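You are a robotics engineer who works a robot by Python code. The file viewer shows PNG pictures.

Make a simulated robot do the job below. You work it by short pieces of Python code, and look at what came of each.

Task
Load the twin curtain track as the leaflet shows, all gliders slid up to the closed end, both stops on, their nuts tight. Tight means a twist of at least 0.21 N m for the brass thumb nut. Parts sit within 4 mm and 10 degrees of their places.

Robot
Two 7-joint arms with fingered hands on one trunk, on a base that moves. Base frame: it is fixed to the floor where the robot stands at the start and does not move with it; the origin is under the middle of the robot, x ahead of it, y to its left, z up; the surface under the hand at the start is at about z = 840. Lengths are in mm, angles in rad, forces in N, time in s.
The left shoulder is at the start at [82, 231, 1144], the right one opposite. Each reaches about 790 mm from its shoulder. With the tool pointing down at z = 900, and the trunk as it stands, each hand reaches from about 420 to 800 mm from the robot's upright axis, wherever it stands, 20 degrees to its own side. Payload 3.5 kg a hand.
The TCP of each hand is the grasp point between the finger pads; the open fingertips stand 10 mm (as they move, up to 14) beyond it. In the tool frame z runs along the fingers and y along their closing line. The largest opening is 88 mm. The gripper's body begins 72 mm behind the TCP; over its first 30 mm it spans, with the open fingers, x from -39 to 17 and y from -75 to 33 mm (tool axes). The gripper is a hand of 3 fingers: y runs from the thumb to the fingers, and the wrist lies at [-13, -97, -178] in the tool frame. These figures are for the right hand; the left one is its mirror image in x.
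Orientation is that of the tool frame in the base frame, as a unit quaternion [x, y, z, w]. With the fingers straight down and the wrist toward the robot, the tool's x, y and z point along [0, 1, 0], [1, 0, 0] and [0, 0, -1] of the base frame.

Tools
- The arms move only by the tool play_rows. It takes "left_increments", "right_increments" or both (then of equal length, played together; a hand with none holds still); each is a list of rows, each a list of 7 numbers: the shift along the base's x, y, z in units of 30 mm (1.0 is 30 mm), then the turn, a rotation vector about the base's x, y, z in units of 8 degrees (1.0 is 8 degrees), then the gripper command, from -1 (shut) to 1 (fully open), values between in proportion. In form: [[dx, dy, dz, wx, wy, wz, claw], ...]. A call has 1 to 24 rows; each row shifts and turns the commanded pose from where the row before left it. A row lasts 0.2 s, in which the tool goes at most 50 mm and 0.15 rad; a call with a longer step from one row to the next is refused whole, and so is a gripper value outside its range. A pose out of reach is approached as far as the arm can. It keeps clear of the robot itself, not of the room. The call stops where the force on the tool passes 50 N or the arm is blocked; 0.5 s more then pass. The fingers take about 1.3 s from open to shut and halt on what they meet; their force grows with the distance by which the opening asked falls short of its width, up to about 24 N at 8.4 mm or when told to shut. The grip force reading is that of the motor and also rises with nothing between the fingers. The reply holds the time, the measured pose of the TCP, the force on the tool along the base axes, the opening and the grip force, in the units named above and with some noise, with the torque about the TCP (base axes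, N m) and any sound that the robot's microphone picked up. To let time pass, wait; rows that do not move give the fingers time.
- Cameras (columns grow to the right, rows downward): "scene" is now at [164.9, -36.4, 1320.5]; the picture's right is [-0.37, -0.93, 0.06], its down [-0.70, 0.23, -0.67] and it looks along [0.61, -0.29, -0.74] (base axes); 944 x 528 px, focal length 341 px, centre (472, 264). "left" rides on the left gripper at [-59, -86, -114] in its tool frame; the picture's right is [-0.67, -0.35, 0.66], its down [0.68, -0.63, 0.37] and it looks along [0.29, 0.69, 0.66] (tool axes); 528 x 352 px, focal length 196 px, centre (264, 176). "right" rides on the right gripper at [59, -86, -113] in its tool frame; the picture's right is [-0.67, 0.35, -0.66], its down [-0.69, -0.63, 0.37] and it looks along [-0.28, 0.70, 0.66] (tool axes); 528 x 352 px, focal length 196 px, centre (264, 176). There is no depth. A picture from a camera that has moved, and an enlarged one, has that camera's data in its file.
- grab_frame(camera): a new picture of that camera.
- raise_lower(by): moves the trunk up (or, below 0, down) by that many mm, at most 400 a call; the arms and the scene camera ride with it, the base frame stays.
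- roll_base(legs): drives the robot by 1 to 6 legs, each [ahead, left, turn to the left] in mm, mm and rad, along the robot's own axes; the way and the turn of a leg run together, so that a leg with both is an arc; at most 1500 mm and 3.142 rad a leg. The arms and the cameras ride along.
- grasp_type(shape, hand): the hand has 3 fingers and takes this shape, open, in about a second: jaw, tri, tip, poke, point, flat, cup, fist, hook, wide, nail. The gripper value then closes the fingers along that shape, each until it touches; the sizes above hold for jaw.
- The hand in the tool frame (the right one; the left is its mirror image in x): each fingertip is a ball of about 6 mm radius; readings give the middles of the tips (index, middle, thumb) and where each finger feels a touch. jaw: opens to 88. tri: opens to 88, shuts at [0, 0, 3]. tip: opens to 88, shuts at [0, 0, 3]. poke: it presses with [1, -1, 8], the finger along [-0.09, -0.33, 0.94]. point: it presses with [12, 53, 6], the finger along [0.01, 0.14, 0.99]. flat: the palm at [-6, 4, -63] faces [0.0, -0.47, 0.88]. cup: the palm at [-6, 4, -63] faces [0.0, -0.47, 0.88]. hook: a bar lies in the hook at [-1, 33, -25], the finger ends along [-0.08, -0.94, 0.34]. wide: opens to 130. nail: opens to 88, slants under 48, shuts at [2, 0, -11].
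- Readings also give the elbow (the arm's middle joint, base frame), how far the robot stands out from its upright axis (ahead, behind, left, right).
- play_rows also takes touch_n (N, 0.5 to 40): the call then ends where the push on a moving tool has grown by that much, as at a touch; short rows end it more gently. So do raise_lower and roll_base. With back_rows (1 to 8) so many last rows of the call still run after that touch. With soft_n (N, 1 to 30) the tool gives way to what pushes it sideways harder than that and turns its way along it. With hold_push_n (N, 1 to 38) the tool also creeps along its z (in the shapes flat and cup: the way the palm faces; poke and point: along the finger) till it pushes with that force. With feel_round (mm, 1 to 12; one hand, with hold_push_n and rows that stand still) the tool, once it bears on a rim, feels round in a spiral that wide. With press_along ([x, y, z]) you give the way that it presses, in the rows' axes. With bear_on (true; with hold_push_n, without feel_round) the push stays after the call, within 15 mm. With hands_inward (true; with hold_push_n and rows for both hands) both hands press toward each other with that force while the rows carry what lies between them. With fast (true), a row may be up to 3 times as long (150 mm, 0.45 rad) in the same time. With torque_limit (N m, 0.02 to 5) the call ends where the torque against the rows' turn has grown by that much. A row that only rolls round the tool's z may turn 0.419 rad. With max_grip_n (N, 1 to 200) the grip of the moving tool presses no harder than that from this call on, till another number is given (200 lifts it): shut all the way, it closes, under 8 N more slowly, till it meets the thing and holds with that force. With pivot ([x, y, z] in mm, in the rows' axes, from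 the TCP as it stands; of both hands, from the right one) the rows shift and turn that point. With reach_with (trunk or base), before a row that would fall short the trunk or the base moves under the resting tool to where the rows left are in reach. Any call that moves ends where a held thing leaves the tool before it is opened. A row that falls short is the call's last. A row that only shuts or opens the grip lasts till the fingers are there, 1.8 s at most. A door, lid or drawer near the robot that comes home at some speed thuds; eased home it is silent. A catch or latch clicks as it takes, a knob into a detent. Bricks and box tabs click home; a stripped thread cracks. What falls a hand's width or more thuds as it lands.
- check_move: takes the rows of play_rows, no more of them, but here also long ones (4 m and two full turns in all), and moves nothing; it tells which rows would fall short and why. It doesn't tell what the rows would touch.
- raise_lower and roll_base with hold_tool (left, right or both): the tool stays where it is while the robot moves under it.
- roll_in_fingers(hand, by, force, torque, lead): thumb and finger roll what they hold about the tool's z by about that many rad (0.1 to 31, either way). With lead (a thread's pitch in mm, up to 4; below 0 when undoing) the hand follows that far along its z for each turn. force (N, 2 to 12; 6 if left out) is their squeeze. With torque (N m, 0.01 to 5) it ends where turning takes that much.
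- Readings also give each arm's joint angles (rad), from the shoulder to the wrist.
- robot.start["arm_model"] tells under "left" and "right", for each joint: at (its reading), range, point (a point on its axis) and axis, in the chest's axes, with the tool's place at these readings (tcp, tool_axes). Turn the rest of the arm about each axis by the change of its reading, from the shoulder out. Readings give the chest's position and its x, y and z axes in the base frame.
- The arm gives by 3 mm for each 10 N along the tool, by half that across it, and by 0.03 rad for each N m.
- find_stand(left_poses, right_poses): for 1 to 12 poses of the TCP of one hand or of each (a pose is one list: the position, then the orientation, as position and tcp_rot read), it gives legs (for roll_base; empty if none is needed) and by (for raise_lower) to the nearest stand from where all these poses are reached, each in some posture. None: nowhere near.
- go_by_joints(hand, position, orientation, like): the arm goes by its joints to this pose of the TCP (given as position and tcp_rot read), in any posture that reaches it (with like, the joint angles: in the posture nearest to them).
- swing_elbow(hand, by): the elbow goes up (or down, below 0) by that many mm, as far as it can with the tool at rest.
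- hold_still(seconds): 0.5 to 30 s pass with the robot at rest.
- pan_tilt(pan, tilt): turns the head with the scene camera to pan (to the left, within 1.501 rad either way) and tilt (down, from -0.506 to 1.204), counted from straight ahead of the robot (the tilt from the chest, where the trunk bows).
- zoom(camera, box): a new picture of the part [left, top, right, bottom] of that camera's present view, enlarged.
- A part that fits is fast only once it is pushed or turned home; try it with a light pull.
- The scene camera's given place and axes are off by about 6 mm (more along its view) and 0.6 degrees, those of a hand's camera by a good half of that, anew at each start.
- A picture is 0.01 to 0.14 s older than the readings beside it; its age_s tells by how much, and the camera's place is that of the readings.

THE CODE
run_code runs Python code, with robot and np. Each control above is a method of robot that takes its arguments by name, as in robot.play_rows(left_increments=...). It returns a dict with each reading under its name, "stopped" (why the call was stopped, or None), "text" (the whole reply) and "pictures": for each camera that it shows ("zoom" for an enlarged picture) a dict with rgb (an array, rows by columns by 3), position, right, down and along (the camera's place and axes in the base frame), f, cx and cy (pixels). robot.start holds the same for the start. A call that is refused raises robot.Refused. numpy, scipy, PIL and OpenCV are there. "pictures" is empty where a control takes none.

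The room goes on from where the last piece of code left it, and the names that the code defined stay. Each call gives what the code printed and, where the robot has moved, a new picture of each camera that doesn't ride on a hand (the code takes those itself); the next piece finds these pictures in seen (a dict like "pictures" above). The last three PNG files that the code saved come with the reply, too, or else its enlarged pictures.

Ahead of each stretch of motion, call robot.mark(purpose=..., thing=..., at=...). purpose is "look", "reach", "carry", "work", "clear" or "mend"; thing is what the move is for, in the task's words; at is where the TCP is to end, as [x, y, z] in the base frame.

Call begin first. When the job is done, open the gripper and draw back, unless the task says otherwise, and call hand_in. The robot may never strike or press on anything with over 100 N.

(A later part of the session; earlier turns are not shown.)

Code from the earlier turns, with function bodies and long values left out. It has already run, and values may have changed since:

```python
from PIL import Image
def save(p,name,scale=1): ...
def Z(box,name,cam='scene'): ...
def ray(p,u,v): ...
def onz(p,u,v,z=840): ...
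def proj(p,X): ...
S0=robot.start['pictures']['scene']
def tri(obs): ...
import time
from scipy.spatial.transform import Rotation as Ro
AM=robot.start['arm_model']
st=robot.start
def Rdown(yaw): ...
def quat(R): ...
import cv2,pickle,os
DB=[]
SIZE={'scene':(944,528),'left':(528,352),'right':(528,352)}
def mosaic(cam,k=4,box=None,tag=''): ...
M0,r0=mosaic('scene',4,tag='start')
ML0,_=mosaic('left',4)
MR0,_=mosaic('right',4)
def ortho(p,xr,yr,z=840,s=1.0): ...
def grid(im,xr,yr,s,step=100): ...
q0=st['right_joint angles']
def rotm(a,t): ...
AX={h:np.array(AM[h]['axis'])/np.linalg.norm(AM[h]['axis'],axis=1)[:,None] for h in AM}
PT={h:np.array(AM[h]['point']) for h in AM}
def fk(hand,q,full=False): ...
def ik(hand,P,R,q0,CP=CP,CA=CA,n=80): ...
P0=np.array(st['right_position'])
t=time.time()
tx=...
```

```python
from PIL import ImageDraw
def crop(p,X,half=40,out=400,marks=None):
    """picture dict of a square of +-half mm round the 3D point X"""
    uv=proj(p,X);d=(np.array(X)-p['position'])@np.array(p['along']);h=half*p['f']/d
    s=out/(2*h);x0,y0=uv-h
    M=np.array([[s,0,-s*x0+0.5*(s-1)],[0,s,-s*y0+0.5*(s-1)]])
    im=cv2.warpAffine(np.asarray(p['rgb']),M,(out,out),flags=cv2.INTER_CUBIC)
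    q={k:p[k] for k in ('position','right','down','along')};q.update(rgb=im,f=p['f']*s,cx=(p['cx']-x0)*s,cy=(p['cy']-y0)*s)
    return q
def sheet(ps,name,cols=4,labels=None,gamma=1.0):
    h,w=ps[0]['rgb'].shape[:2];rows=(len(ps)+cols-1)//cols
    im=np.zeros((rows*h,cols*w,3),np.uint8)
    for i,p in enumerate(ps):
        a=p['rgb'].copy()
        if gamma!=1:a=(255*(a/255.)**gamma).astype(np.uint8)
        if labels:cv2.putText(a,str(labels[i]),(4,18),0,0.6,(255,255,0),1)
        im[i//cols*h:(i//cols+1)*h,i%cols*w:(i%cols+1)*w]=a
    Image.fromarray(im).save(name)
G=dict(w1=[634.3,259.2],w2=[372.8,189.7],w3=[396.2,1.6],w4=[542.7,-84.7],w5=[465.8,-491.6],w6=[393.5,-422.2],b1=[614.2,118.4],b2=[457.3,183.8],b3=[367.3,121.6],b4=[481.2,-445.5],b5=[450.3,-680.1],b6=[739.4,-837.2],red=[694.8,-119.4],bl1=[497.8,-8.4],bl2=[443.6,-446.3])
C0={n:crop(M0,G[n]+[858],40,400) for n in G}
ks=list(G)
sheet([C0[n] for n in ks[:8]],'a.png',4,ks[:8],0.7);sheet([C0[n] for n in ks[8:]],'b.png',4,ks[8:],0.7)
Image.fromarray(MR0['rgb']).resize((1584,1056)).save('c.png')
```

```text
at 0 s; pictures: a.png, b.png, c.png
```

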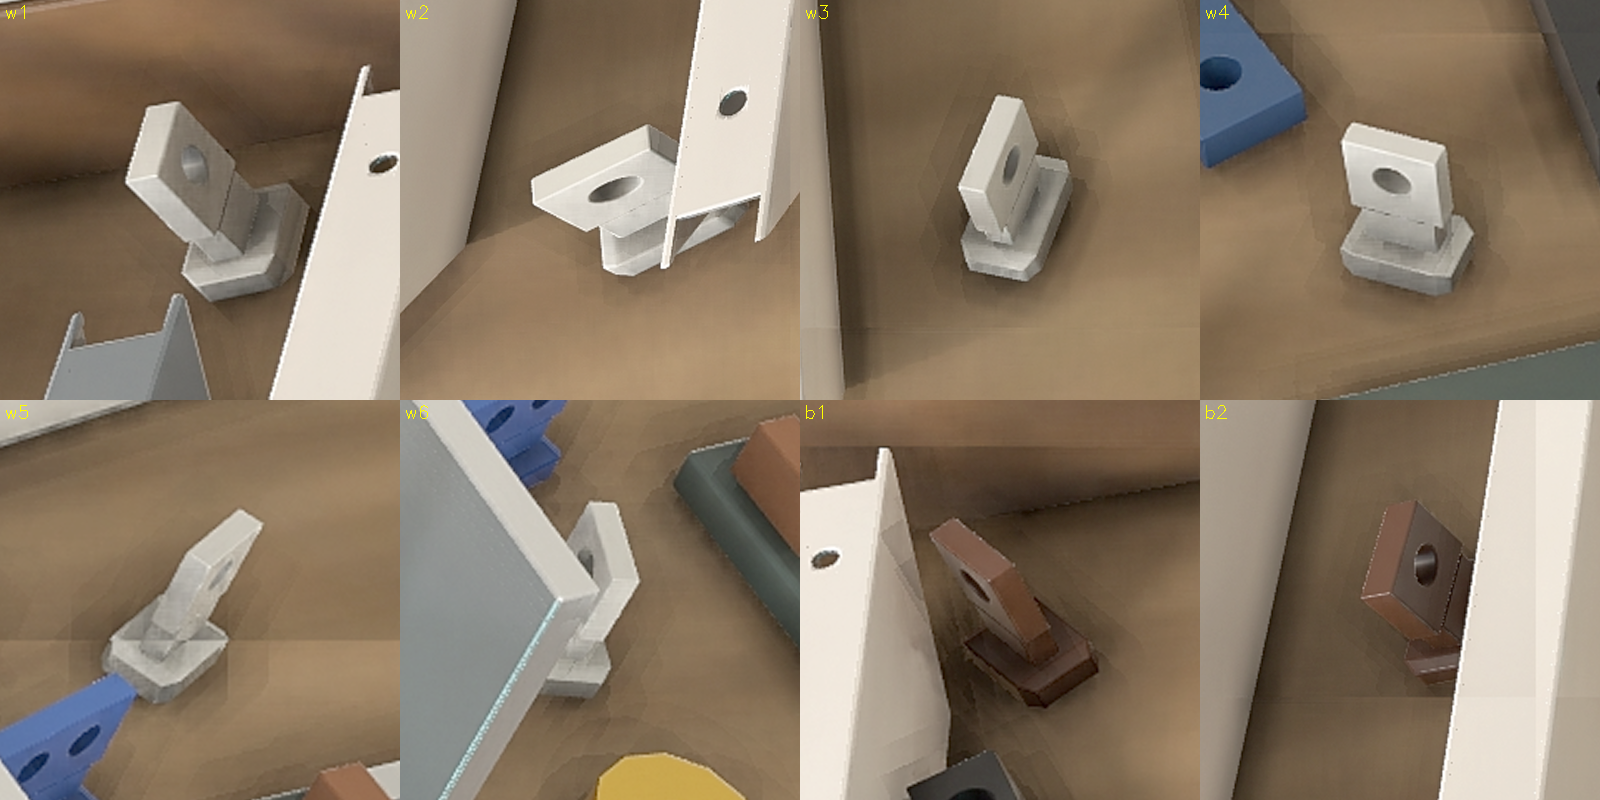

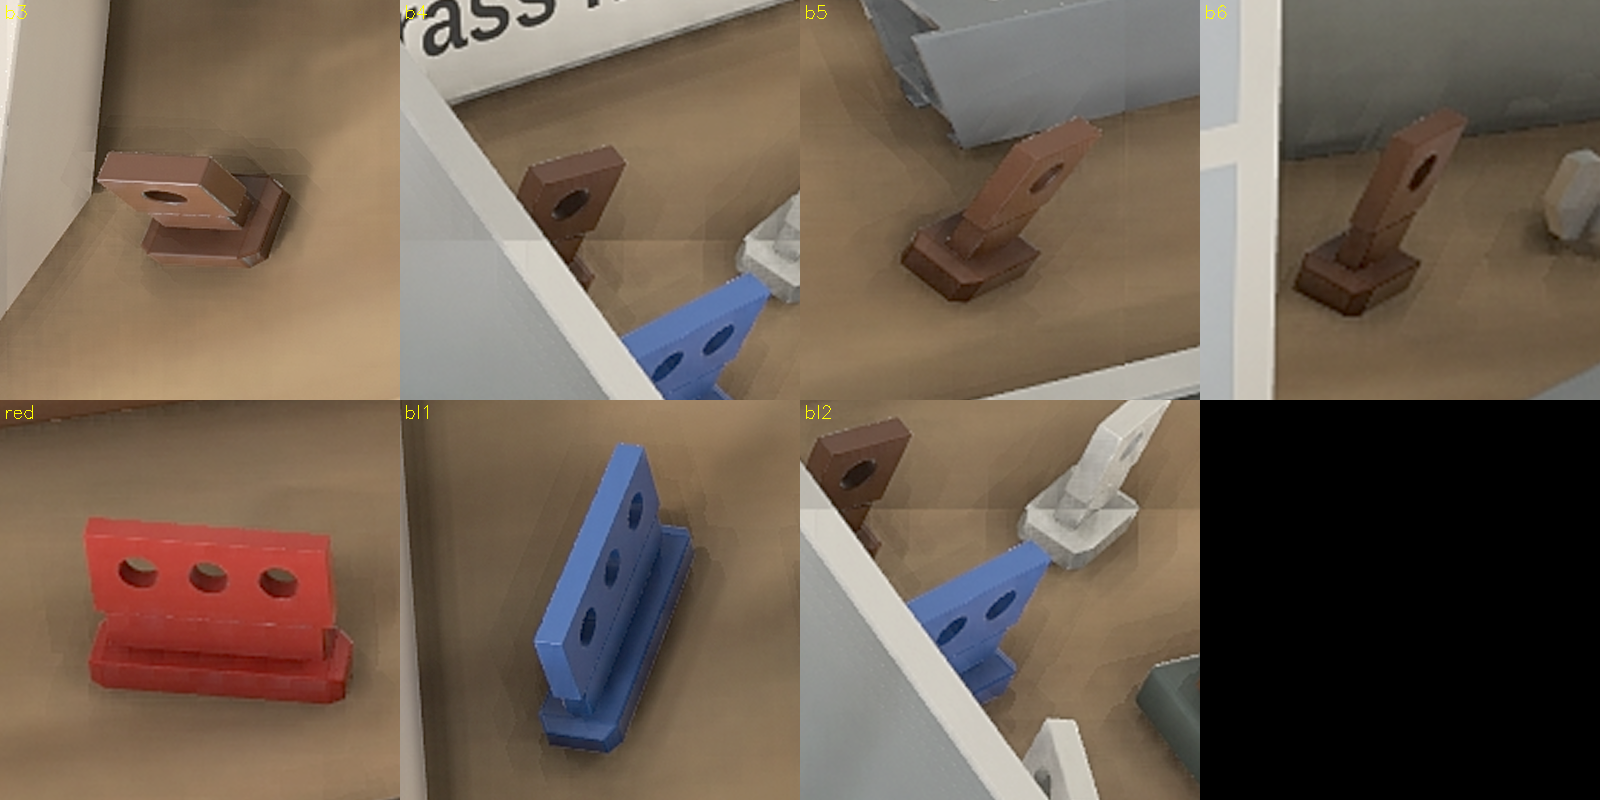

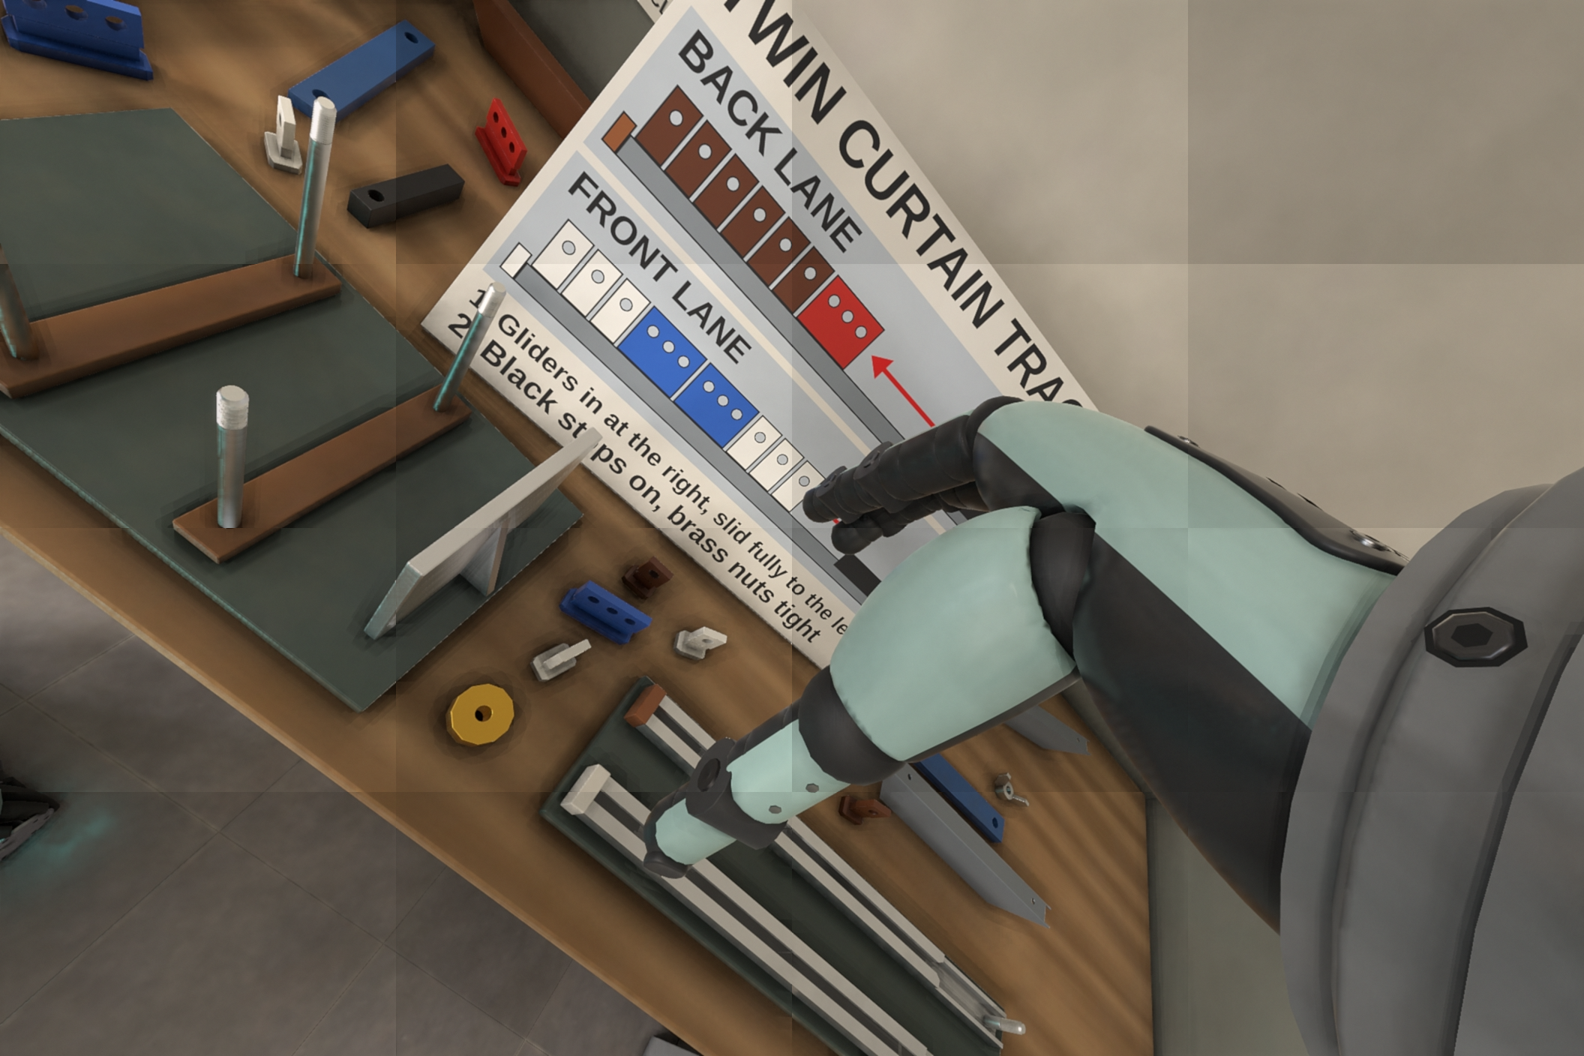

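```python
from scipy.spatial.transform import Slerp
LAST=dict(st)
LOG=[]
def upd(r):
    global LAST
    if 'right_position' in r: LAST=r
    LOG.append({k:v for k,v in r.items() if k!='pictures'})
    return r
def pose(h='right'): return np.array(LAST[h+'_position'],float),Ro.from_quat(LAST[h+'_tcp_rot']).as_matrix()
def yawof(R): return np.degrees(np.arctan2(R[1,1],R[0,1]))
def RD(deg): return Rdown(np.radians(deg))
def show(r=None,h='right'):
    r=r or LAST;P=np.array(r[h+'_position']);R=Ro.from_quat(r[h+'_tcp_rot']).as_matrix()
    print('t',r['time_s'],'stop:',r['stopped'],'| P',P,'yaw %.1f'%yawof(R),'tilt',np.degrees(R[:2,2]).round(1),'F',r[h+'_ft_force'],'T',r[h+'_wrist_torque'],'w',r[h+'_width'],'g',r[h+'_grasp_force'],'base',r['robot x, y, heading'])
    known=('time_s','_position','_tcp_rot','_ft_force','_wrist_torque','_width','_grasp_force','_shape','_fingertips','_joint angles','_elbow','trunk travel','robot x','stands out','chest ','head pan')
    for l in r['text'].split('\n'):
        if not any(k in l.split(':')[0] for k in known) and l.strip(): print('   >',l)
def gv(w): return float(np.clip(w/44.-1,-1,1))
def path_rows(P0,R0,pts,R1=None,g0=1,g1=None,vmax=42,wmax=0.135,rad=40,rs=(0,1),gs=(0,1),acc=16,nmin=1):
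    """rows along the polyline P0->pts with rounded corners, eased in and out; the turn runs over the part rs of the way"""
    W=[np.array(P0,float)]+[np.array(p,float) for p in pts];dense=[W[0]]
    for i in range(1,len(W)-1):
        a,b,c=W[i-1],W[i],W[i+1];la,lc=np.linalg.norm(b-a),np.linalg.norm(c-b)
        if la<1e-6 or lc<1e-6: continue
        ra=min(rad,la*(0.5 if i>1 else 0.7));rc=min(rad,lc*(0.5 if i<len(W)-2 else 0.7))
        s=b+(a-b)*ra/la;e=b+(c-b)*rc/lc
        for t in np.linspace(0,1,12): dense.append((1-t)**2*s+2*t*(1-t)*b+t*t*e)
    dense.append(W[-1]);dense=np.array(dense)
    sl=np.r_[0,np.cumsum(np.linalg.norm(np.diff(dense,axis=0),axis=1))];Lt=sl[-1]
    rv=np.zeros(3) if R1 is None else Ro.from_matrix(R1@R0.T).as_rotvec()
    g1=g0 if g1 is None else g1
    for n in range(nmin,200):
        k=np.arange(n)+0.5;na=max(1.,min(vmax/acc,n/2));w=np.minimum(1,np.minimum(k,n-k)/na);u=np.r_[0,np.cumsum(w)/w.sum()]
        tt=np.arange(n+1)/n
        ur=np.interp(np.clip((tt-rs[0])/(rs[1]-rs[0]),0,1),tt,u)
        if np.diff(u).max()*Lt<=vmax and np.diff(ur).max()*np.linalg.norm(rv)<=wmax and (u[1]*Lt<=acc):break
    Ps=np.stack([np.interp(u*Lt,sl,dense[:,j]) for j in range(3)],1) if Lt>1e-9 else np.tile(W[0],(n+1,1))
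    gg=g0+(g1-g0)*np.clip((tt-gs[0])/(gs[1]-gs[0]),0,1)
    return [[*((Ps[i+1]-Ps[i])/30),*(np.degrees(rv*(ur[i+1]-ur[i]))/8),float(gg[i+1])] for i in range(n)]
def chk(rows,h='right'):
    out=[]
    return robot.check_move(**{h+'_increments':[[float(x) for x in r] for r in rows]})['text']
def play(rows,h='right',**kw):
    rows=[[float(x) for x in r] for r in rows]
    for i in range(0,len(rows),24):
        r=upd(robot.play_rows(**{h+'_increments':rows[i:i+24]},**kw))
        if r['stopped']:break
    show(r,h);return r
P,R=pose('left')
rows=path_rows(P,R,[[440,200,1165],[335,400,1120]],RD(0),rad=120)
print(len(rows),chk(rows,'left'))
```

```text
15 every row is in reach
left fingertips at the last pose, as now bent (base frame): [[383.0, 396.0, 1118.0], [384.0, 410.0, 1117.0], [284.0, 401.0, 1119.0]]
at 0 s; pictures: scene
```

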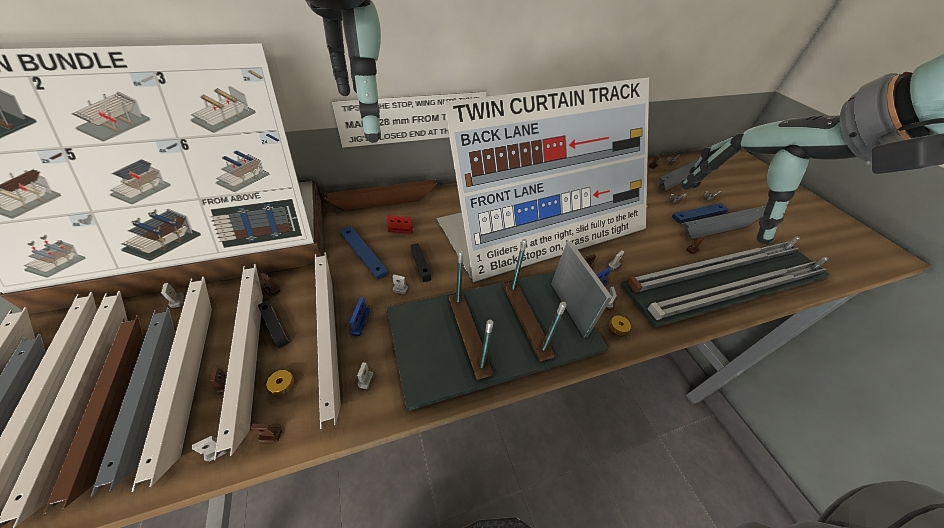

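```python
robot.mark(purpose='clear',thing='left hand out of the way of the gliders',at=[335,400,1120])
r=play(rows,'left')
print(r['text'])
```

```text
t 3.5 stop: None | P [ 334.2  398.9 1119.4] yaw -0.2 tilt [ 0.1 -0.2] F [-0.5, -0.1, -0.4] T [-0.03, 0.0, 0.01] w 87.7 g 0.1 base [-0.2, -2.2, -0.001]
   > left joints allow a turn about the tool's z of: [1.047, -1.222]
time_s: 3.5
left_position: [334.2, 398.9, 1119.4]
left_tcp_rot: [0.708, 0.706, -0.001, 0.002]
left_ft_force: [-0.5, -0.1, -0.4]
left_wrist_torque: [-0.03, 0.0, 0.01]
left_width: 87.7
left_grasp_force: 0.1
left_shape: jaw
left_fingertips: [[-5.3, 48.8, 1.9], [8.6, 49.9, 3.1], [-0.5, -50.3, 2.0]]
left_joint angles: [1.81, 2.381, -1.196, 2.323, 2.288, -1.429, 0.846]
left_elbow: [-24.5, 502.4, 1216.6]
right_position: [334.4, -414.3, 1106.3]
right_tcp_rot: [0.707, 0.708, 0.0, -0.001]
right_ft_force: [0.3, -0.3, 1.2]
right_wrist_torque: [-0.01, 0.0, -0.02]
right_width: 87.8
right_grasp_force: 0.0
right_shape: jaw
right_fingertips: [[5.1, 48.8, 1.5], [-9.0, 49.5, 2.7], [-0.3, -49.5, 1.2]]
right_joint angles: [-0.661, 1.506, 1.415, 2.225, 2.234, -1.752, 1.04]
right_elbow: [10.5, -535.1, 1152.7]
left joints allow a turn about the tool's z of: [1.047, -1.222]
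trunk travel left (down, up): [-200.0, 255.0]
robot x, y, heading: [-0.2, -2.2, -0.001]
stands out: [399.0, 230.0, 576.0, 606.0]
chest position: [23.3, 0.5, 1120.4]
chest axes: [[0.9848, 0.0001, -0.1737], [-0.0001, 1.0, 0.0002], [0.1737, -0.0002, 0.9848]]
head pan, tilt: [-0.386, 0.67]
at 4 s; pictures: scene
```

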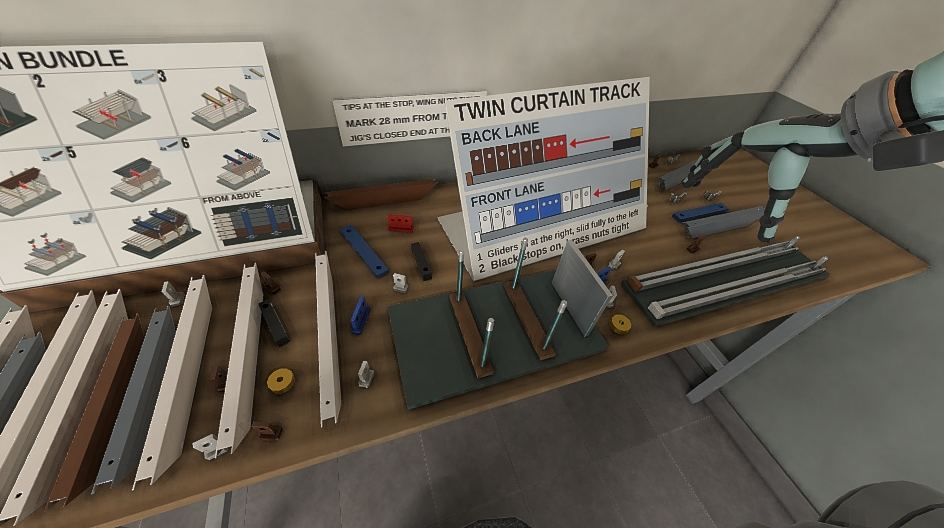

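```python
def tag(d,h=None):
    d['st']={k:v for k,v in LAST.items() if k not in('pictures','text','arm_model')};DB.append(d);return d
for d in (M0,ML0,MR0): d['st']={k:v for k,v in st.items() if k not in('pictures','text','arm_model')};DB.append(d)
ML1=tag(mosaic('left',4)[0]);Image.fromarray(ML1['rgb']).resize((1584,1056)).save('c.png')
```

```text
at 4 s; pictures: c.png
```

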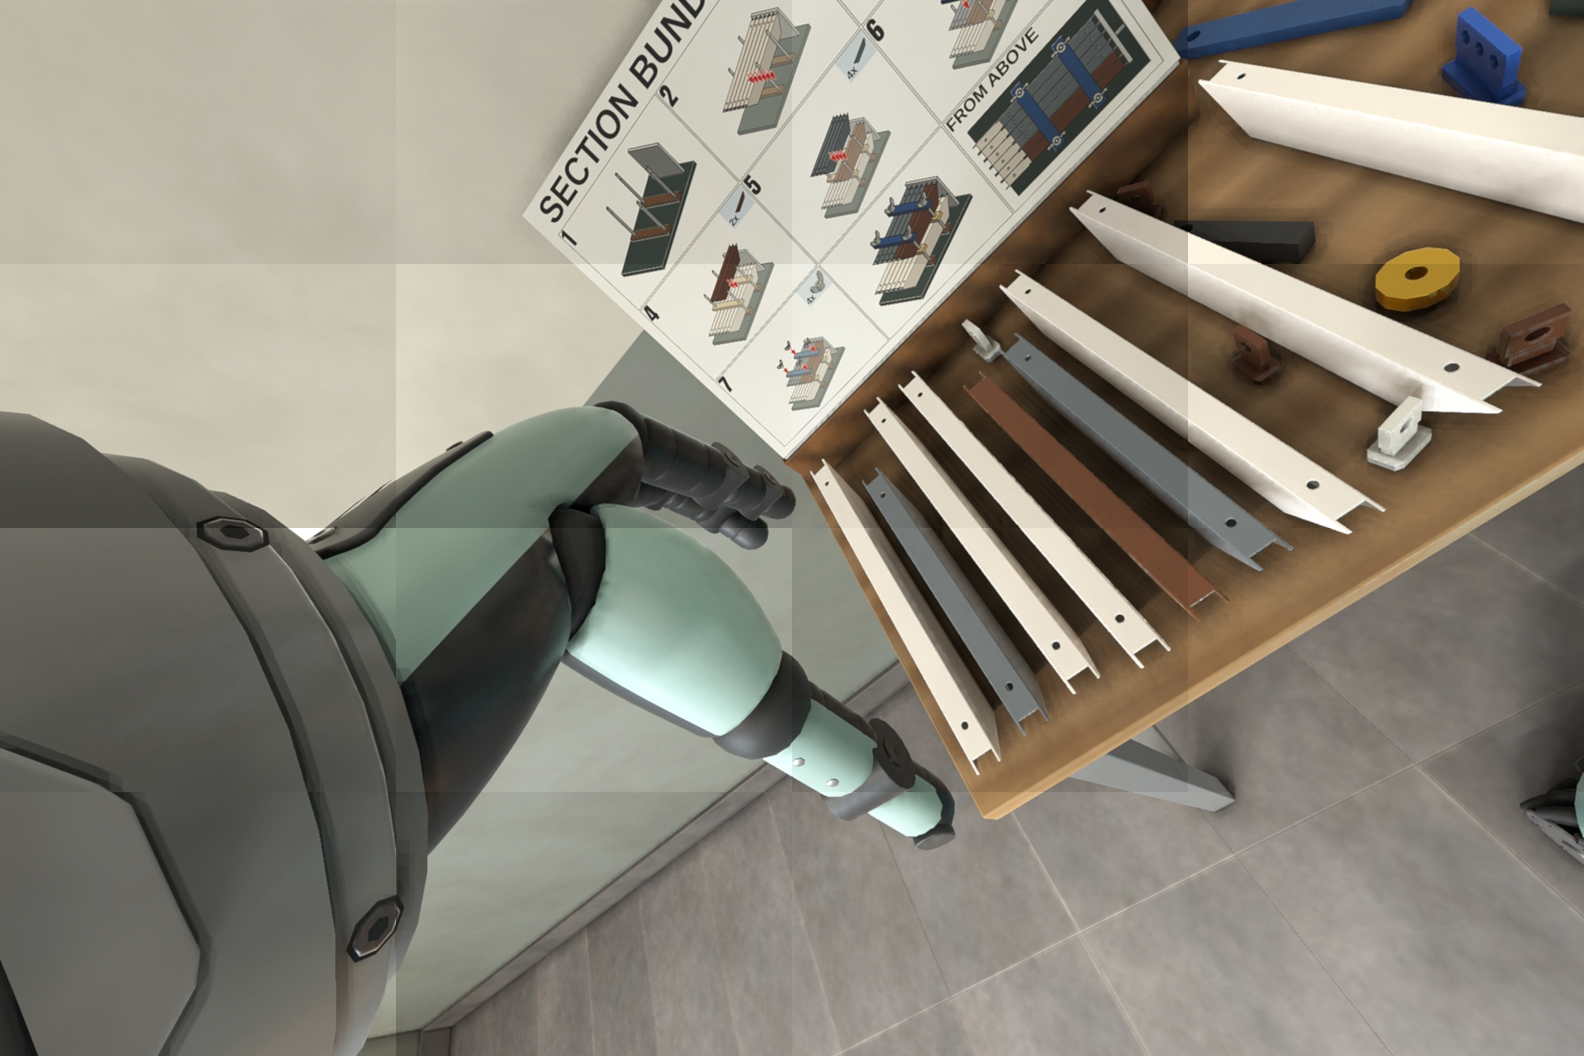

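```python
P,R=pose()
rows=path_rows(P,R,[[450,-170,1065],[543,-85,1020],[543,-85,945]],RD(-36),g0=1,g1=gv(26),rad=70,rs=(0.1,0.85),gs=(0.1,0.7))
tx=chk(rows);print(len(rows),tx)
if 'every row' in tx:
    robot.mark(purpose='reach',thing='white glider',at=[543,-85,868])
    r=play(rows);print(r['right_fingertips'],r['right_joint angles'],r['right_elbow'])
    MR1=tag(mosaic('right',4)[0]);Image.fromarray(MR1['rgb']).resize((1584,1056)).save('c.png')
```

```text
14 right hand would fall short: row 9, 10, 11, 12, 14 (row 9: joint 2 at its end (1 is at the shoulder); short by 40.0 mm and 0.07 rad; another posture of the arm reaches the last pose; with reach_with the robot looks for a place from which the rows are in reach)
right fingertips at the last pose, as now bent (base frame): [[585.0, -109.0, 945.0], [577.0, -121.0, 944.0], [502.0, -55.0, 946.0]]
at 4 s; pictures: scene
```

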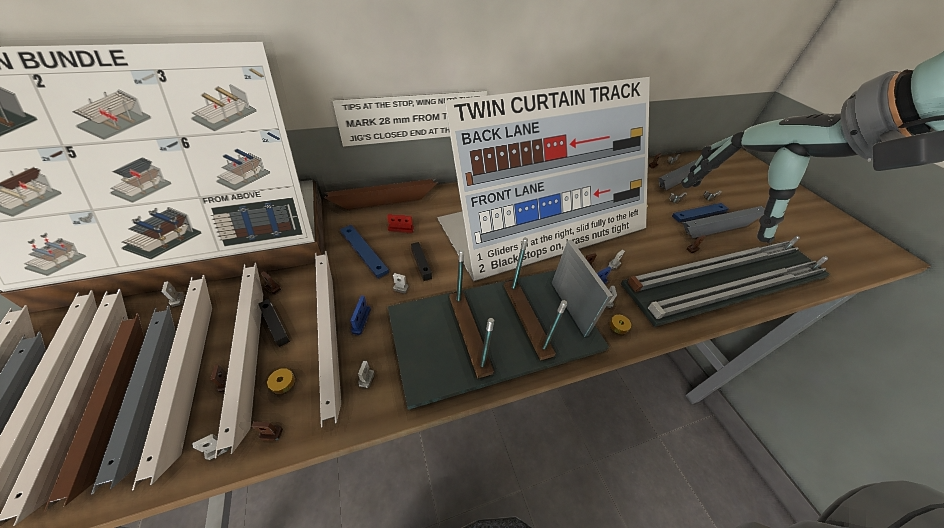

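```python
def chest(): return np.array(LAST['chest position']),np.array(LAST['chest axes']).T
CP,CA=chest()
rng=np.random.default_rng(0)
lo,hi=np.array(AM['right']['range']).T
def sols(P,R,n=30):
    out=[]
    for i in range(n):
        q,e,m,el=ik('right',P,R,lo+(hi-lo)*rng.random(7),CP,CA,n=100)
        if e<2 and not any(np.abs(q-o[0]).max()<0.35 for o in out): out.append((q,m,el))
    return out
np.set_printoptions(precision=2,suppress=True,linewidth=160)
for P_,y_ in [([543,-85,945],-36),([543,-85,868],-36),([500,-400,875],-4),([560,-170,875],-4),([550,0,868],75),([335,-414,1106],0)]:
    print(P_,y_)
    for q,m,el in sols(P_,RD(y_)): print('   ',q,'%.2f'%m,el.round())
```

```text
[543, -85, 945] -36
    [ 2.13  0.69 -1.93  1.75 -2.24  1.58 -1.46] 0.62 [ 357. -270. 1259.]
    [ 0.96 -0.37  0.05  1.71  0.11 -2.48  1.51] 0.03 [256. -90. 924.]
    [ 1.95  0.73 -1.7   1.75  1.8  -1.82  2.67] 0.34 [ 367. -294. 1217.]
[543, -85, 868] -36
    [ 0.79 -0.2  -0.17  1.67  0.27 -2.38  1.68] 0.20 [ 243. -143.  885.]
    [ 1.59  0.66 -1.47  1.7   1.59 -2.01  2.72] 0.28 [ 376. -305. 1113.]
    [ 2.05  0.57 -2.07  1.7  -2.27  1.42 -1.27] 0.50 [ 372. -245. 1226.]
[500, -400, 875] -4
    [ 0.41  0.59  0.33  1.94  1.22 -2.01  0.77] 0.57 [ 170. -403.  884.]
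    [ 1.16 -0.19  1.33  1.97  2.    2.15  1.34] 0.21 [ 312. -155.  946.]
    [ 0.34  0.95  0.09  1.94  1.29 -1.68  0.91] 0.58 [ 145. -477.  948.]
    [-0.74  2.53  0.2   1.85 -2.64  0.2  -1.21] 0.03 [ 226. -424. 1279.]
    [ 1.71  1.68 -1.97  1.97 -2.36  0.66 -2.17] 0.51 [ 181. -509. 1204.]
    [ 1.35  1.7  -1.55  1.98  1.19 -0.75  1.25] 0.54 [ 171. -517. 1182.]
    [-0.86  2.36  0.44  1.84  1.06 -0.36  1.5 ] 0.20 [ 203. -460. 1253.]
    [ 0.64  0.16  0.68  1.95  0.98 -2.29  0.45] 0.56 [ 228. -282.  861.]
    [ 0.99  1.68 -1.12  1.97 -2.34  0.85 -2.39] 0.52 [ 162. -523. 1159.]
    [-0.86  2.36  0.44  1.84 -2.26  0.36 -1.82] 0.20 [ 203. -460. 1253.]
    [ 0.45  1.46 -0.39  1.94  1.31 -1.14  1.08] 0.57 [ 144. -528. 1082.]
    [ 0.83 -0.04  0.94  1.96  2.19  2.31  1.6 ] 0.37 [ 266. -217.  885.]
[560, -170, 875] -4
    [ 0.73 -0.12  0.16  1.85  0.48 -2.11  0.76] 0.28 [ 240. -178.  872.]
    [ 1.77  1.05 -1.81  1.89 -2.56  1.15 -1.84] 0.31 [ 332. -395. 1185.]
    [ 0.96  0.8  -0.7   1.87  1.17 -1.84  1.6 ] 0.64 [ 294. -399.  987.]
    [ 0.75 -0.2   0.23  1.86  2.13  2.08  2.39] 0.20 [ 237. -156.  876.]
    [ 1.41  1.05 -1.33  1.89  1.23 -1.43  1.81] 0.63 [ 320. -419. 1110.]
    [ 0.74  0.33 -0.21  1.86  0.91 -2.14  1.26] 0.66 [ 261. -299.  889.]
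[550, 0, 868] 75
    [ 1.28  0.61 -0.98  1.42 -2.03  1.23  2.42] 0.58 [ 356. -319. 1032.]
    [ 0.99  0.17 -0.27  1.4   1.47 -1.9  -0.  ] 0.57 [ 312. -232.  929.]
    [ 1.25  0.58 -0.93  1.42  1.76 -1.28 -0.03] 0.99 [ 353. -316. 1022.]
    [ 1.89  0.67 -1.97  1.43 -0.84  0.51  2.29] 0.60 [ 375. -286. 1189.]
    [ 1.01 -0.32  0.37  1.41  2.49  2.31  1.23] 0.08 [ 275. -108.  929.]
    [ 2.18  0.43 -2.5   1.41 -2.38 -0.49 -1.58] 0.06 [ 364. -206. 1247.]
    [ 2.04  0.58 -2.22  1.42 -0.22  0.42  1.88] 0.34 [ 372. -253. 1222.]
    [ 0.96 -0.16  0.13  1.4   1.22 -2.22 -0.1 ] 0.24 [ 286. -151.  918.]
[335, -414, 1106] 0
    [-0.24  1.44  1.13  2.23  2.29 -2.02  1.18] 0.29 [  42. -540. 1107.]
    [-0.08  1.4   1.04  2.23 -2.3   2.16  2.9 ] 0.10 [  60. -539. 1089.]
    [ 1.98  2.38 -1.4   2.31  2.22 -1.46  0.82] 0.18 [ -24. -507. 1197.]
    [2.39 0.17 1.69 2.31 0.87 2.04 0.49] 0.20 [ 320. -153. 1312.]
    [ 2.43  0.18  1.72  2.31 -0.95 -1.98 -1.31] 0.20 [ 313. -152. 1321.]
at 4 s; pictures: none, as the robot has not moved
```

```python
P,R=pose()
for via,rs in [([[420,-260,1015],[520,-85,1010]],(0.1,0.85)),([[380,-350,1015],[500,-85,1010]],(0.5,0.9)),([[380,-350,1010],[460,-40,1000]],(0.6,0.95)),([[350,-400,1010],[430,-200,1010],[540,-85,1000]],(0.0,0.8))]:
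    rows=path_rows(P,R,via+[[543,-85,945]],RD(-36),g0=1,g1=gv(26),rad=70,rs=rs,gs=(0.1,0.7))
    print(len(rows),chk(rows).split('\n')[0])
qa=np.array(LAST['right_joint angles'])
for qb in ([1.7,0.72,-1.45,1.75,1.65,-1.95,2.6],):
    qb,e,m,el=ik('right',[543,-85,945],RD(-36),qb,CP,CA,n=15);print(qb,e,m,el)
    for u in np.linspace(0,1,9):
        p,T,pts,_=fk('right',qa+(qb-qa)*u,True);print((CP+CA@p).round(),(CA@T)[:,2],(CP+CA@pts[3]).round())
```

```text
14 right hand would fall short: row 9, 10, 11, 12, 13, 14 (row 9: joint 2 at its end (1 is at the shoulder); short by 21.0 mm and 0.035 rad; another posture of the arm reaches the last pose; with reach_with the robot looks for a place from which the rows are in reach)
15 right hand would fall short: row 10, 11, 12, 13, 14, 15 (row 10: joint 1, 2 at its end (1 is at the shoulder); short by 8.0 mm and 0.017 rad; another posture of the arm reaches the last pose; with reach_with the robot looks for a place from which the rows are in reach)
16 right hand would fall short: row 11, 12, 13, 14, 15 (row 11: joint 1, 2 at its end (1 is at the shoulder); short by 34.0 mm and 0.105 rad; another posture of the arm reaches the last pose; with reach_with the robot looks for a place from which the rows are in reach)
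15 right hand would fall short: row 10, 11, 12, 13, 14 (row 10: joint 2 at its end (1 is at the shoulder); short by 30.0 mm and 0.052 rad; another posture of the arm reaches the last pose; with reach_with the robot looks for a place from which the rows are in reach)
[ 1.78  0.73 -1.48  1.75  1.79 -2.05  2.71] 2.712217350809649e-13 0.28728524181383586 [ 372.86 -308.14 1173.47]
[ 332. -411. 1109.] [-0.  0. -1.] [   7. -535. 1152.]
[ 353. -420. 1068.] [-0.02  0.24 -0.97] [  25. -538. 1101.]
[ 387. -400. 1024.] [-0.06  0.45 -0.89] [  63. -534. 1054.]
[ 428. -348.  985.] [-0.12  0.59 -0.8 ] [ 120. -520. 1021.]
[ 463. -275.  959.] [-0.22  0.64 -0.74] [ 188. -494. 1007.]
[ 486. -194.  942.] [-0.3   0.59 -0.75] [ 256. -457. 1018.]
[ 499. -127.  932.] [-0.32  0.46 -0.83] [ 315. -411. 1053.]
[513. -89. 928.] [-0.23  0.25 -0.94] [ 356. -360. 1107.]
[543. -85. 945.] [ 0.  0. -1.] [ 373. -308. 1173.]
at 4 s; pictures: scene
```

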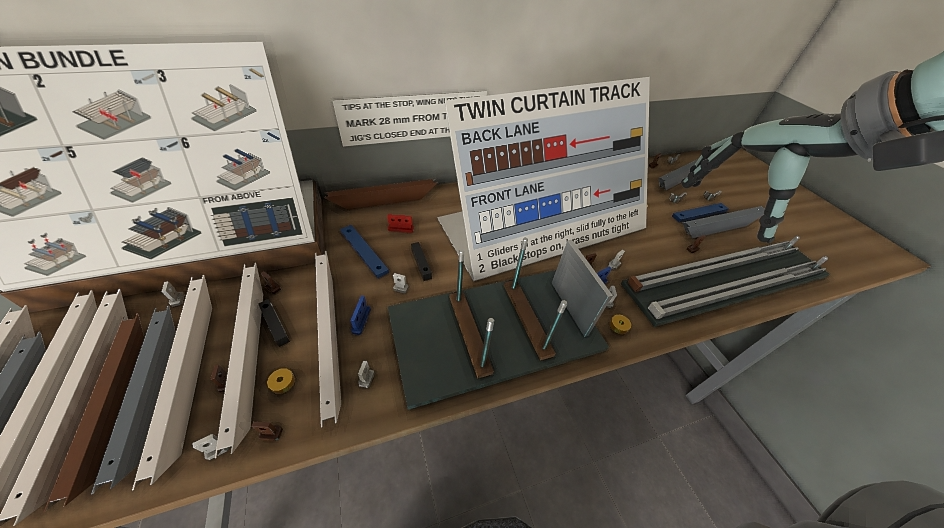

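```python
for P_ in ([520,-85,1080],[500,-120,1120],[543,-85,1060]):
  for qb in ([2.0,0.72,-1.3,1.85,1.9,-2.1,2.6],):
    qb,e,m,el=ik('right',P_,RD(-36),qb,CP,CA,n=15);print(qb,'%.2f %.2f'%(e,m),el)
    for u in np.linspace(0,1,9):
        p,T,pts,_=fk('right',qa+(qb-qa)*u,True);print('   ',(CP+CA@p).round(),(CA@T)[:,2],(CP+CA@pts[3]).round())
# leaflet corners
for a,b in [((448,109),(0,0))]: pass
for u,v in [(448,109),(649,77)]:
    o,d=ray(S0,u,v);print([ (o+d*(x-o[0])/d[0]).round() for x in (560,580,600,620)])
```

```text
[ 2.07  0.83 -1.43  1.76  2.17 -2.21  2.72] 0.00 0.28 [ 346.22 -311.69 1261.75]
    [ 332. -411. 1109.] [-0.  0. -1.] [   7. -535. 1152.]
    [ 353. -410. 1079.] [-0.02  0.25 -0.97] [  31. -539. 1103.]
    [ 386. -382. 1051.] [-0.06  0.46 -0.89] [  76. -535. 1061.]
    [ 424. -328. 1032.] [-0.15  0.59 -0.8 ] [ 139. -521. 1037.]
    [ 456. -257. 1026.] [-0.25  0.62 -0.74] [ 209. -494. 1037.]
    [ 476. -182. 1028.] [-0.33  0.56 -0.76] [ 276. -457. 1064.]
    [ 486. -122. 1034.] [-0.34  0.42 -0.84] [ 326. -412. 1116.]
    [ 498.  -88. 1047.] [-0.23  0.23 -0.95] [ 351. -361. 1185.]
    [ 520.  -85. 1080.] [ 0.  0. -1.] [ 346. -312. 1262.]
[ 2.14  0.97 -1.42  1.85  2.28 -2.25  2.7 ] 0.00 0.30 [ 321.   -344.68 1284.96]
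    [ 332. -411. 1109.] [-0.  0. -1.] [   7. -535. 1152.]
    [ 352. -403. 1083.] [-0.03  0.23 -0.97] [  34. -539. 1107.]
    [ 382. -373. 1061.] [-0.08  0.42 -0.9 ] [  80. -537. 1071.]
    [ 416. -322. 1049.] [-0.16  0.53 -0.83] [ 141. -524. 1054.]
    [ 444. -259. 1048.] [-0.25  0.56 -0.79] [ 207. -502. 1059.]
    [ 461. -196. 1054.] [-0.31  0.5  -0.81] [ 267. -469. 1090.]
    [ 472. -146. 1065.] [-0.3   0.37 -0.88] [ 311. -430. 1142.]
    [ 483. -119. 1083.] [-0.2   0.2  -0.96] [ 331. -387. 1211.]
    [ 500. -120. 1120.] [ 0.  0. -1.] [ 321. -345. 1285.]
[ 1.99  0.8  -1.42  1.69  2.07 -2.18  2.66] 0.00 0.35 [ 356.24 -307.18 1240.9 ]
    [ 332. -411. 1109.] [-0.  0. -1.] [   7. -535. 1152.]
    [ 353. -415. 1078.] [-0.02  0.25 -0.97] [  29. -539. 1102.]
    [ 388. -392. 1046.] [-0.06  0.46 -0.89] [  73. -535. 1059.]
    [ 430. -341. 1022.] [-0.13  0.59 -0.8 ] [ 135. -520. 1032.]
    [ 466. -269. 1011.] [-0.24  0.63 -0.74] [ 205. -494. 1028.]
    [ 490. -193. 1010.] [-0.32  0.57 -0.76] [ 272. -456. 1051.]
    [ 504. -129. 1014.] [-0.33  0.44 -0.84] [ 326. -410. 1099.]
    [ 518.  -91. 1026.] [-0.23  0.24 -0.94] [ 355. -359. 1165.]
    [ 543.  -85. 1060.] [ 0.  0. -1.] [ 356. -307. 1241.]
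[array([ 560., -175., 1139.]), array([ 580., -182., 1130.]), array([ 600., -189., 1120.]), array([ 620., -196., 1111.])]
[array([ 560., -482., 1154.]), array([ 580., -504., 1145.]), array([ 600., -527., 1137.]), array([ 620., -549., 1128.])]
at 4 s; pictures: none, as the robot has not moved
```

```python
robot.mark(purpose='reach',thing='white glider',at=[543,-85,868])
r=upd(robot.swing_elbow(hand='right',by=-110));show(r);print(r['right_joint angles'],r['right_elbow'])
P,R=pose()
rows=path_rows(P,R,[[450,-170,1050],[543,-85,1015],[543,-85,945]],RD(-36),g0=1,g1=gv(26),rad=70,rs=(0.1,0.85),gs=(0.1,0.7))
tx=chk(rows);print(len(rows),tx)
```

```text
t 5.2 stop: None | P [ 334.4 -414.1 1106.6] yaw 0.0 tilt [-0.1  0.1] F [0.7, -1.2, 0.5] T [-0.02, -0.03, -0.02] w 87.8 g 0.1 base [-0.2, -2.2, -0.001]
[0.281, 1.264, 0.888, 2.255, 2.639, -2.674, 1.648] [114.6, -533.1, 1046.8]
14 every row is in reach
right fingertips at the last pose, as now bent (base frame): [[585.0, -109.0, 944.0], [577.0, -121.0, 943.0], [502.0, -55.0, 945.0]]
at 5 s; pictures: scene
```

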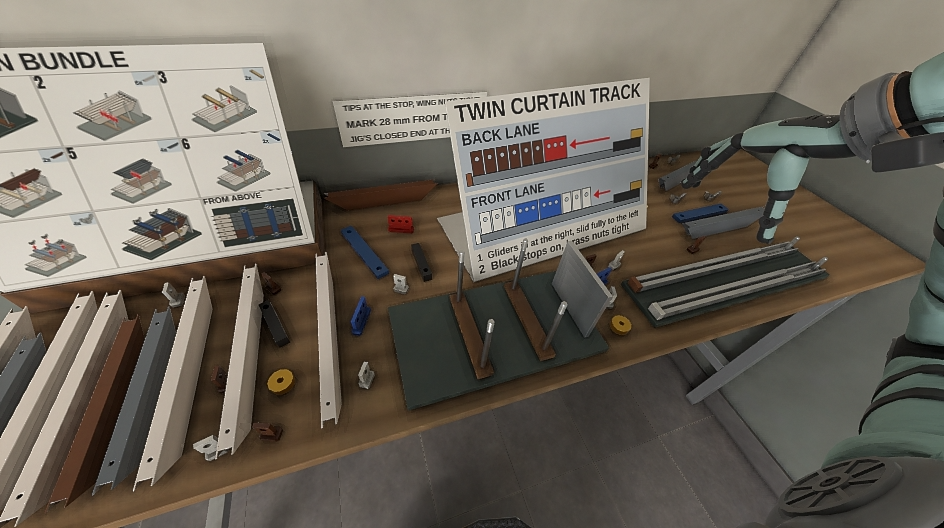

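```python
P,R=pose()
rows=path_rows(P,R,[[450,-190,1080],[543,-85,1020]],RD(-36),g0=1,g1=gv(26),rad=90,rs=(0.1,1),gs=(0.1,0.9))
tx=chk(rows);print(len(rows),tx)
if 'every row' in tx:
    r=play(rows);print(r['right_fingertips'],r['right_joint angles'],r['right_elbow'])
    MR1=tag(mosaic('right',4)[0]);Image.fromarray(MR1['rgb']).resize((1584,1056)).save('c.png')
```

```text
13 every row is in reach
right fingertips at the last pose, as now bent (base frame): [[585.0, -109.0, 1019.0], [578.0, -121.0, 1018.0], [502.0, -55.0, 1020.0]]
t 8.9 stop: None | P [ 541.9  -84.  1022. ] yaw -36.0 tilt [ 0.1 -0.2] F [0.6, 0.6, -0.5] T [0.02, 0.0, 0.01] w 24.7 g 0.1 base [-0.2, -2.2, -0.001]
   > right joints allow a turn about the tool's z of: [0.873, -2.967]
[[5.1, 18.2, 2.6], [-8.4, 18.9, 3.3], [0.1, -19.4, 3.7]] [1.824, 0.756, -1.285, 1.744, 2.021, -2.33, 2.779] [371.0, -313.5, 1191.6]
at 9 s; pictures: scene, c.png
```

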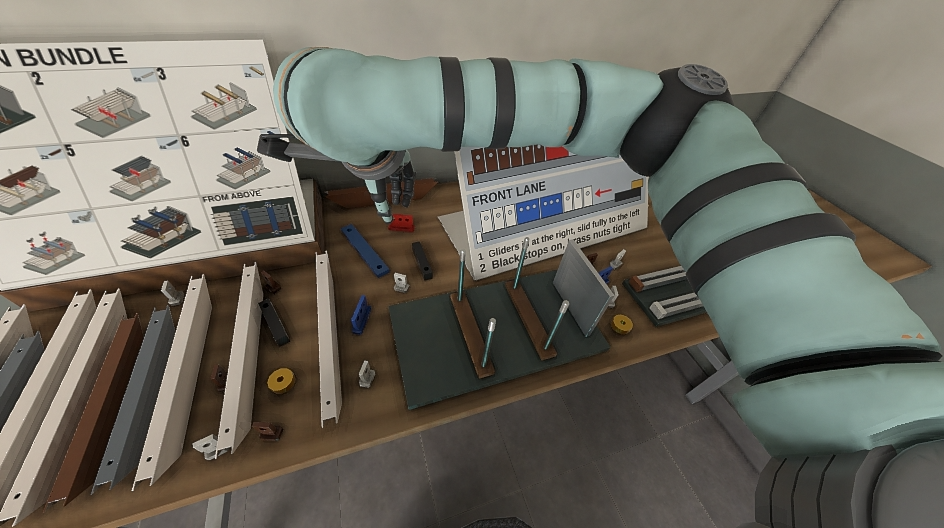

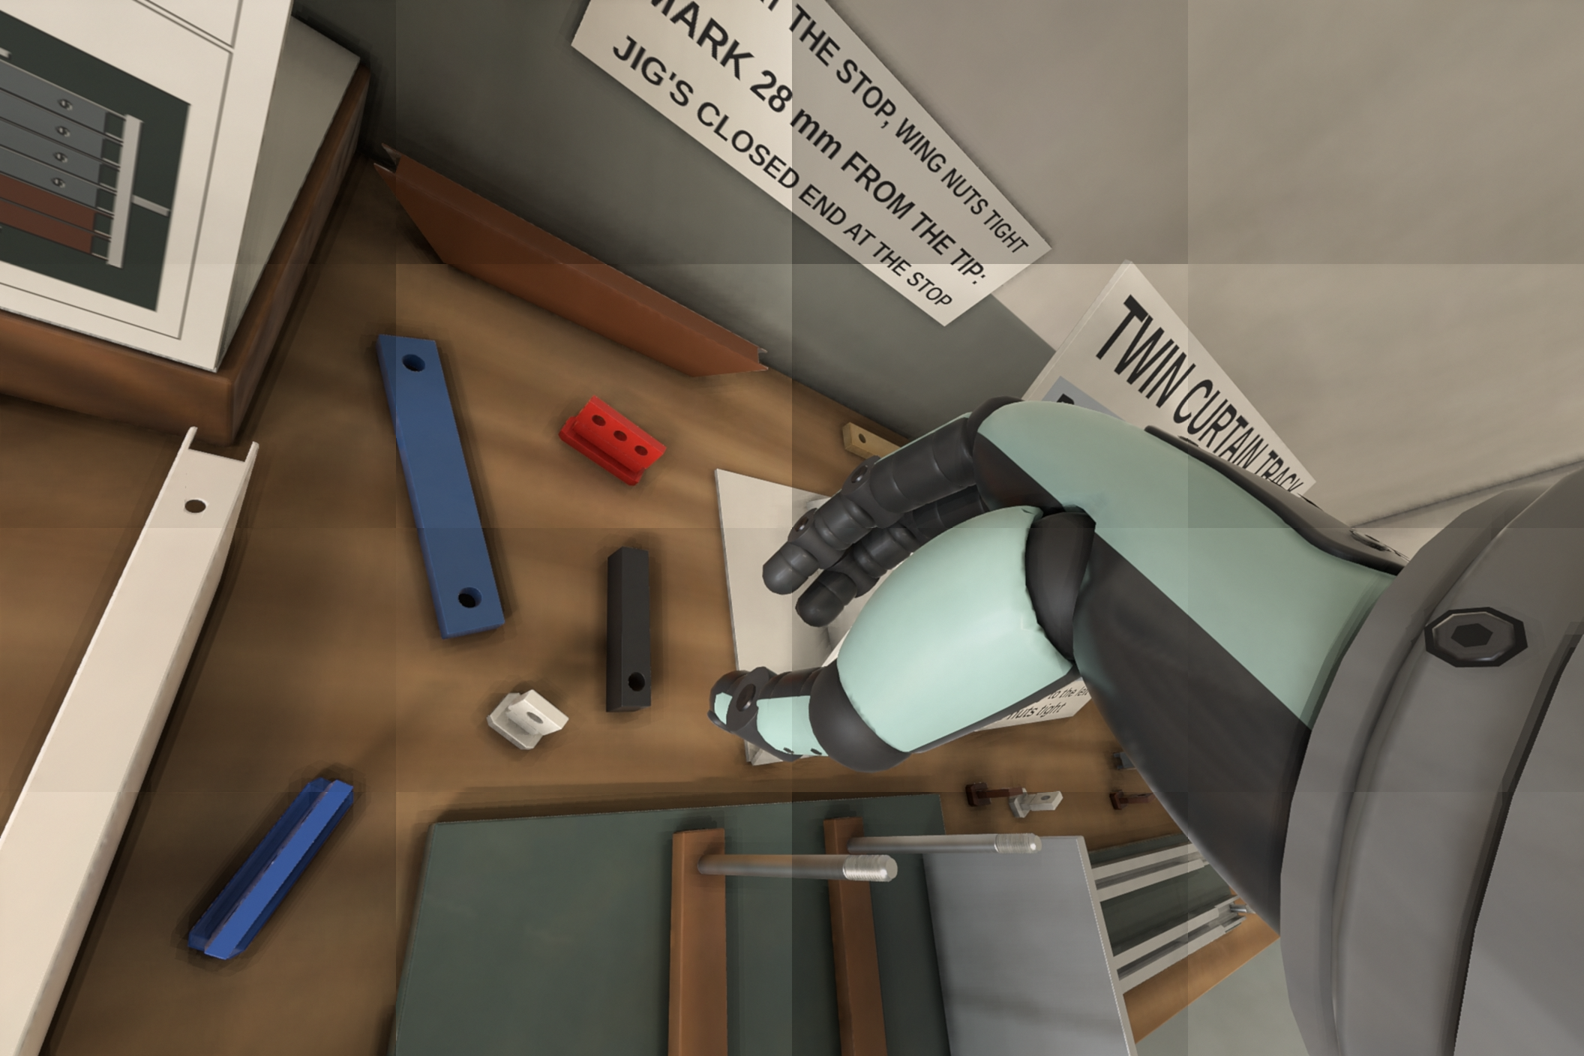

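```python
P,R=pose()
rows=path_rows(P,R,[[543,-85,905]],RD(-36),g0=gv(26))
tx=chk(rows);print(len(rows),tx)
if 'every row' in tx:
    r=play(rows);print(r['right_fingertips'],r['right_joint angles'],r['right_elbow'])
    MR2=tag(mosaic('right',4)[0]);Image.fromarray(MR2['rgb']).resize((1584,1056)).save('c.png')
    M2=tag(mosaic('scene',6,box=[315,176,472,352])[0]);save(M2,'b.png')
```

```text
6 every row is in reach
right fingertips at the last pose, as now bent (base frame): [[561.0, -92.0, 901.0], [554.0, -104.0, 901.0], [528.0, -74.0, 901.0]]
t 10.5 stop: None | P [544.2 -86.1 904.5] yaw -36.0 tilt [-0.1 -0.2] F [0.0, 0.3, 0.3] T [0.03, 0.0, 0.01] w 24.7 g 0.1 base [-0.2, -2.2, -0.001]
   > right joints allow a turn about the tool's z of: [0.175, -3.316]
[[5.1, 18.2, 2.6], [-8.4, 18.9, 3.3], [0.1, -19.4, 3.7]] [1.562, 0.675, -1.326, 1.742, 1.679, -2.196, 2.756] [374.6, -313.8, 1112.1]
at 11 s; pictures: scene, c.png, b.png
```

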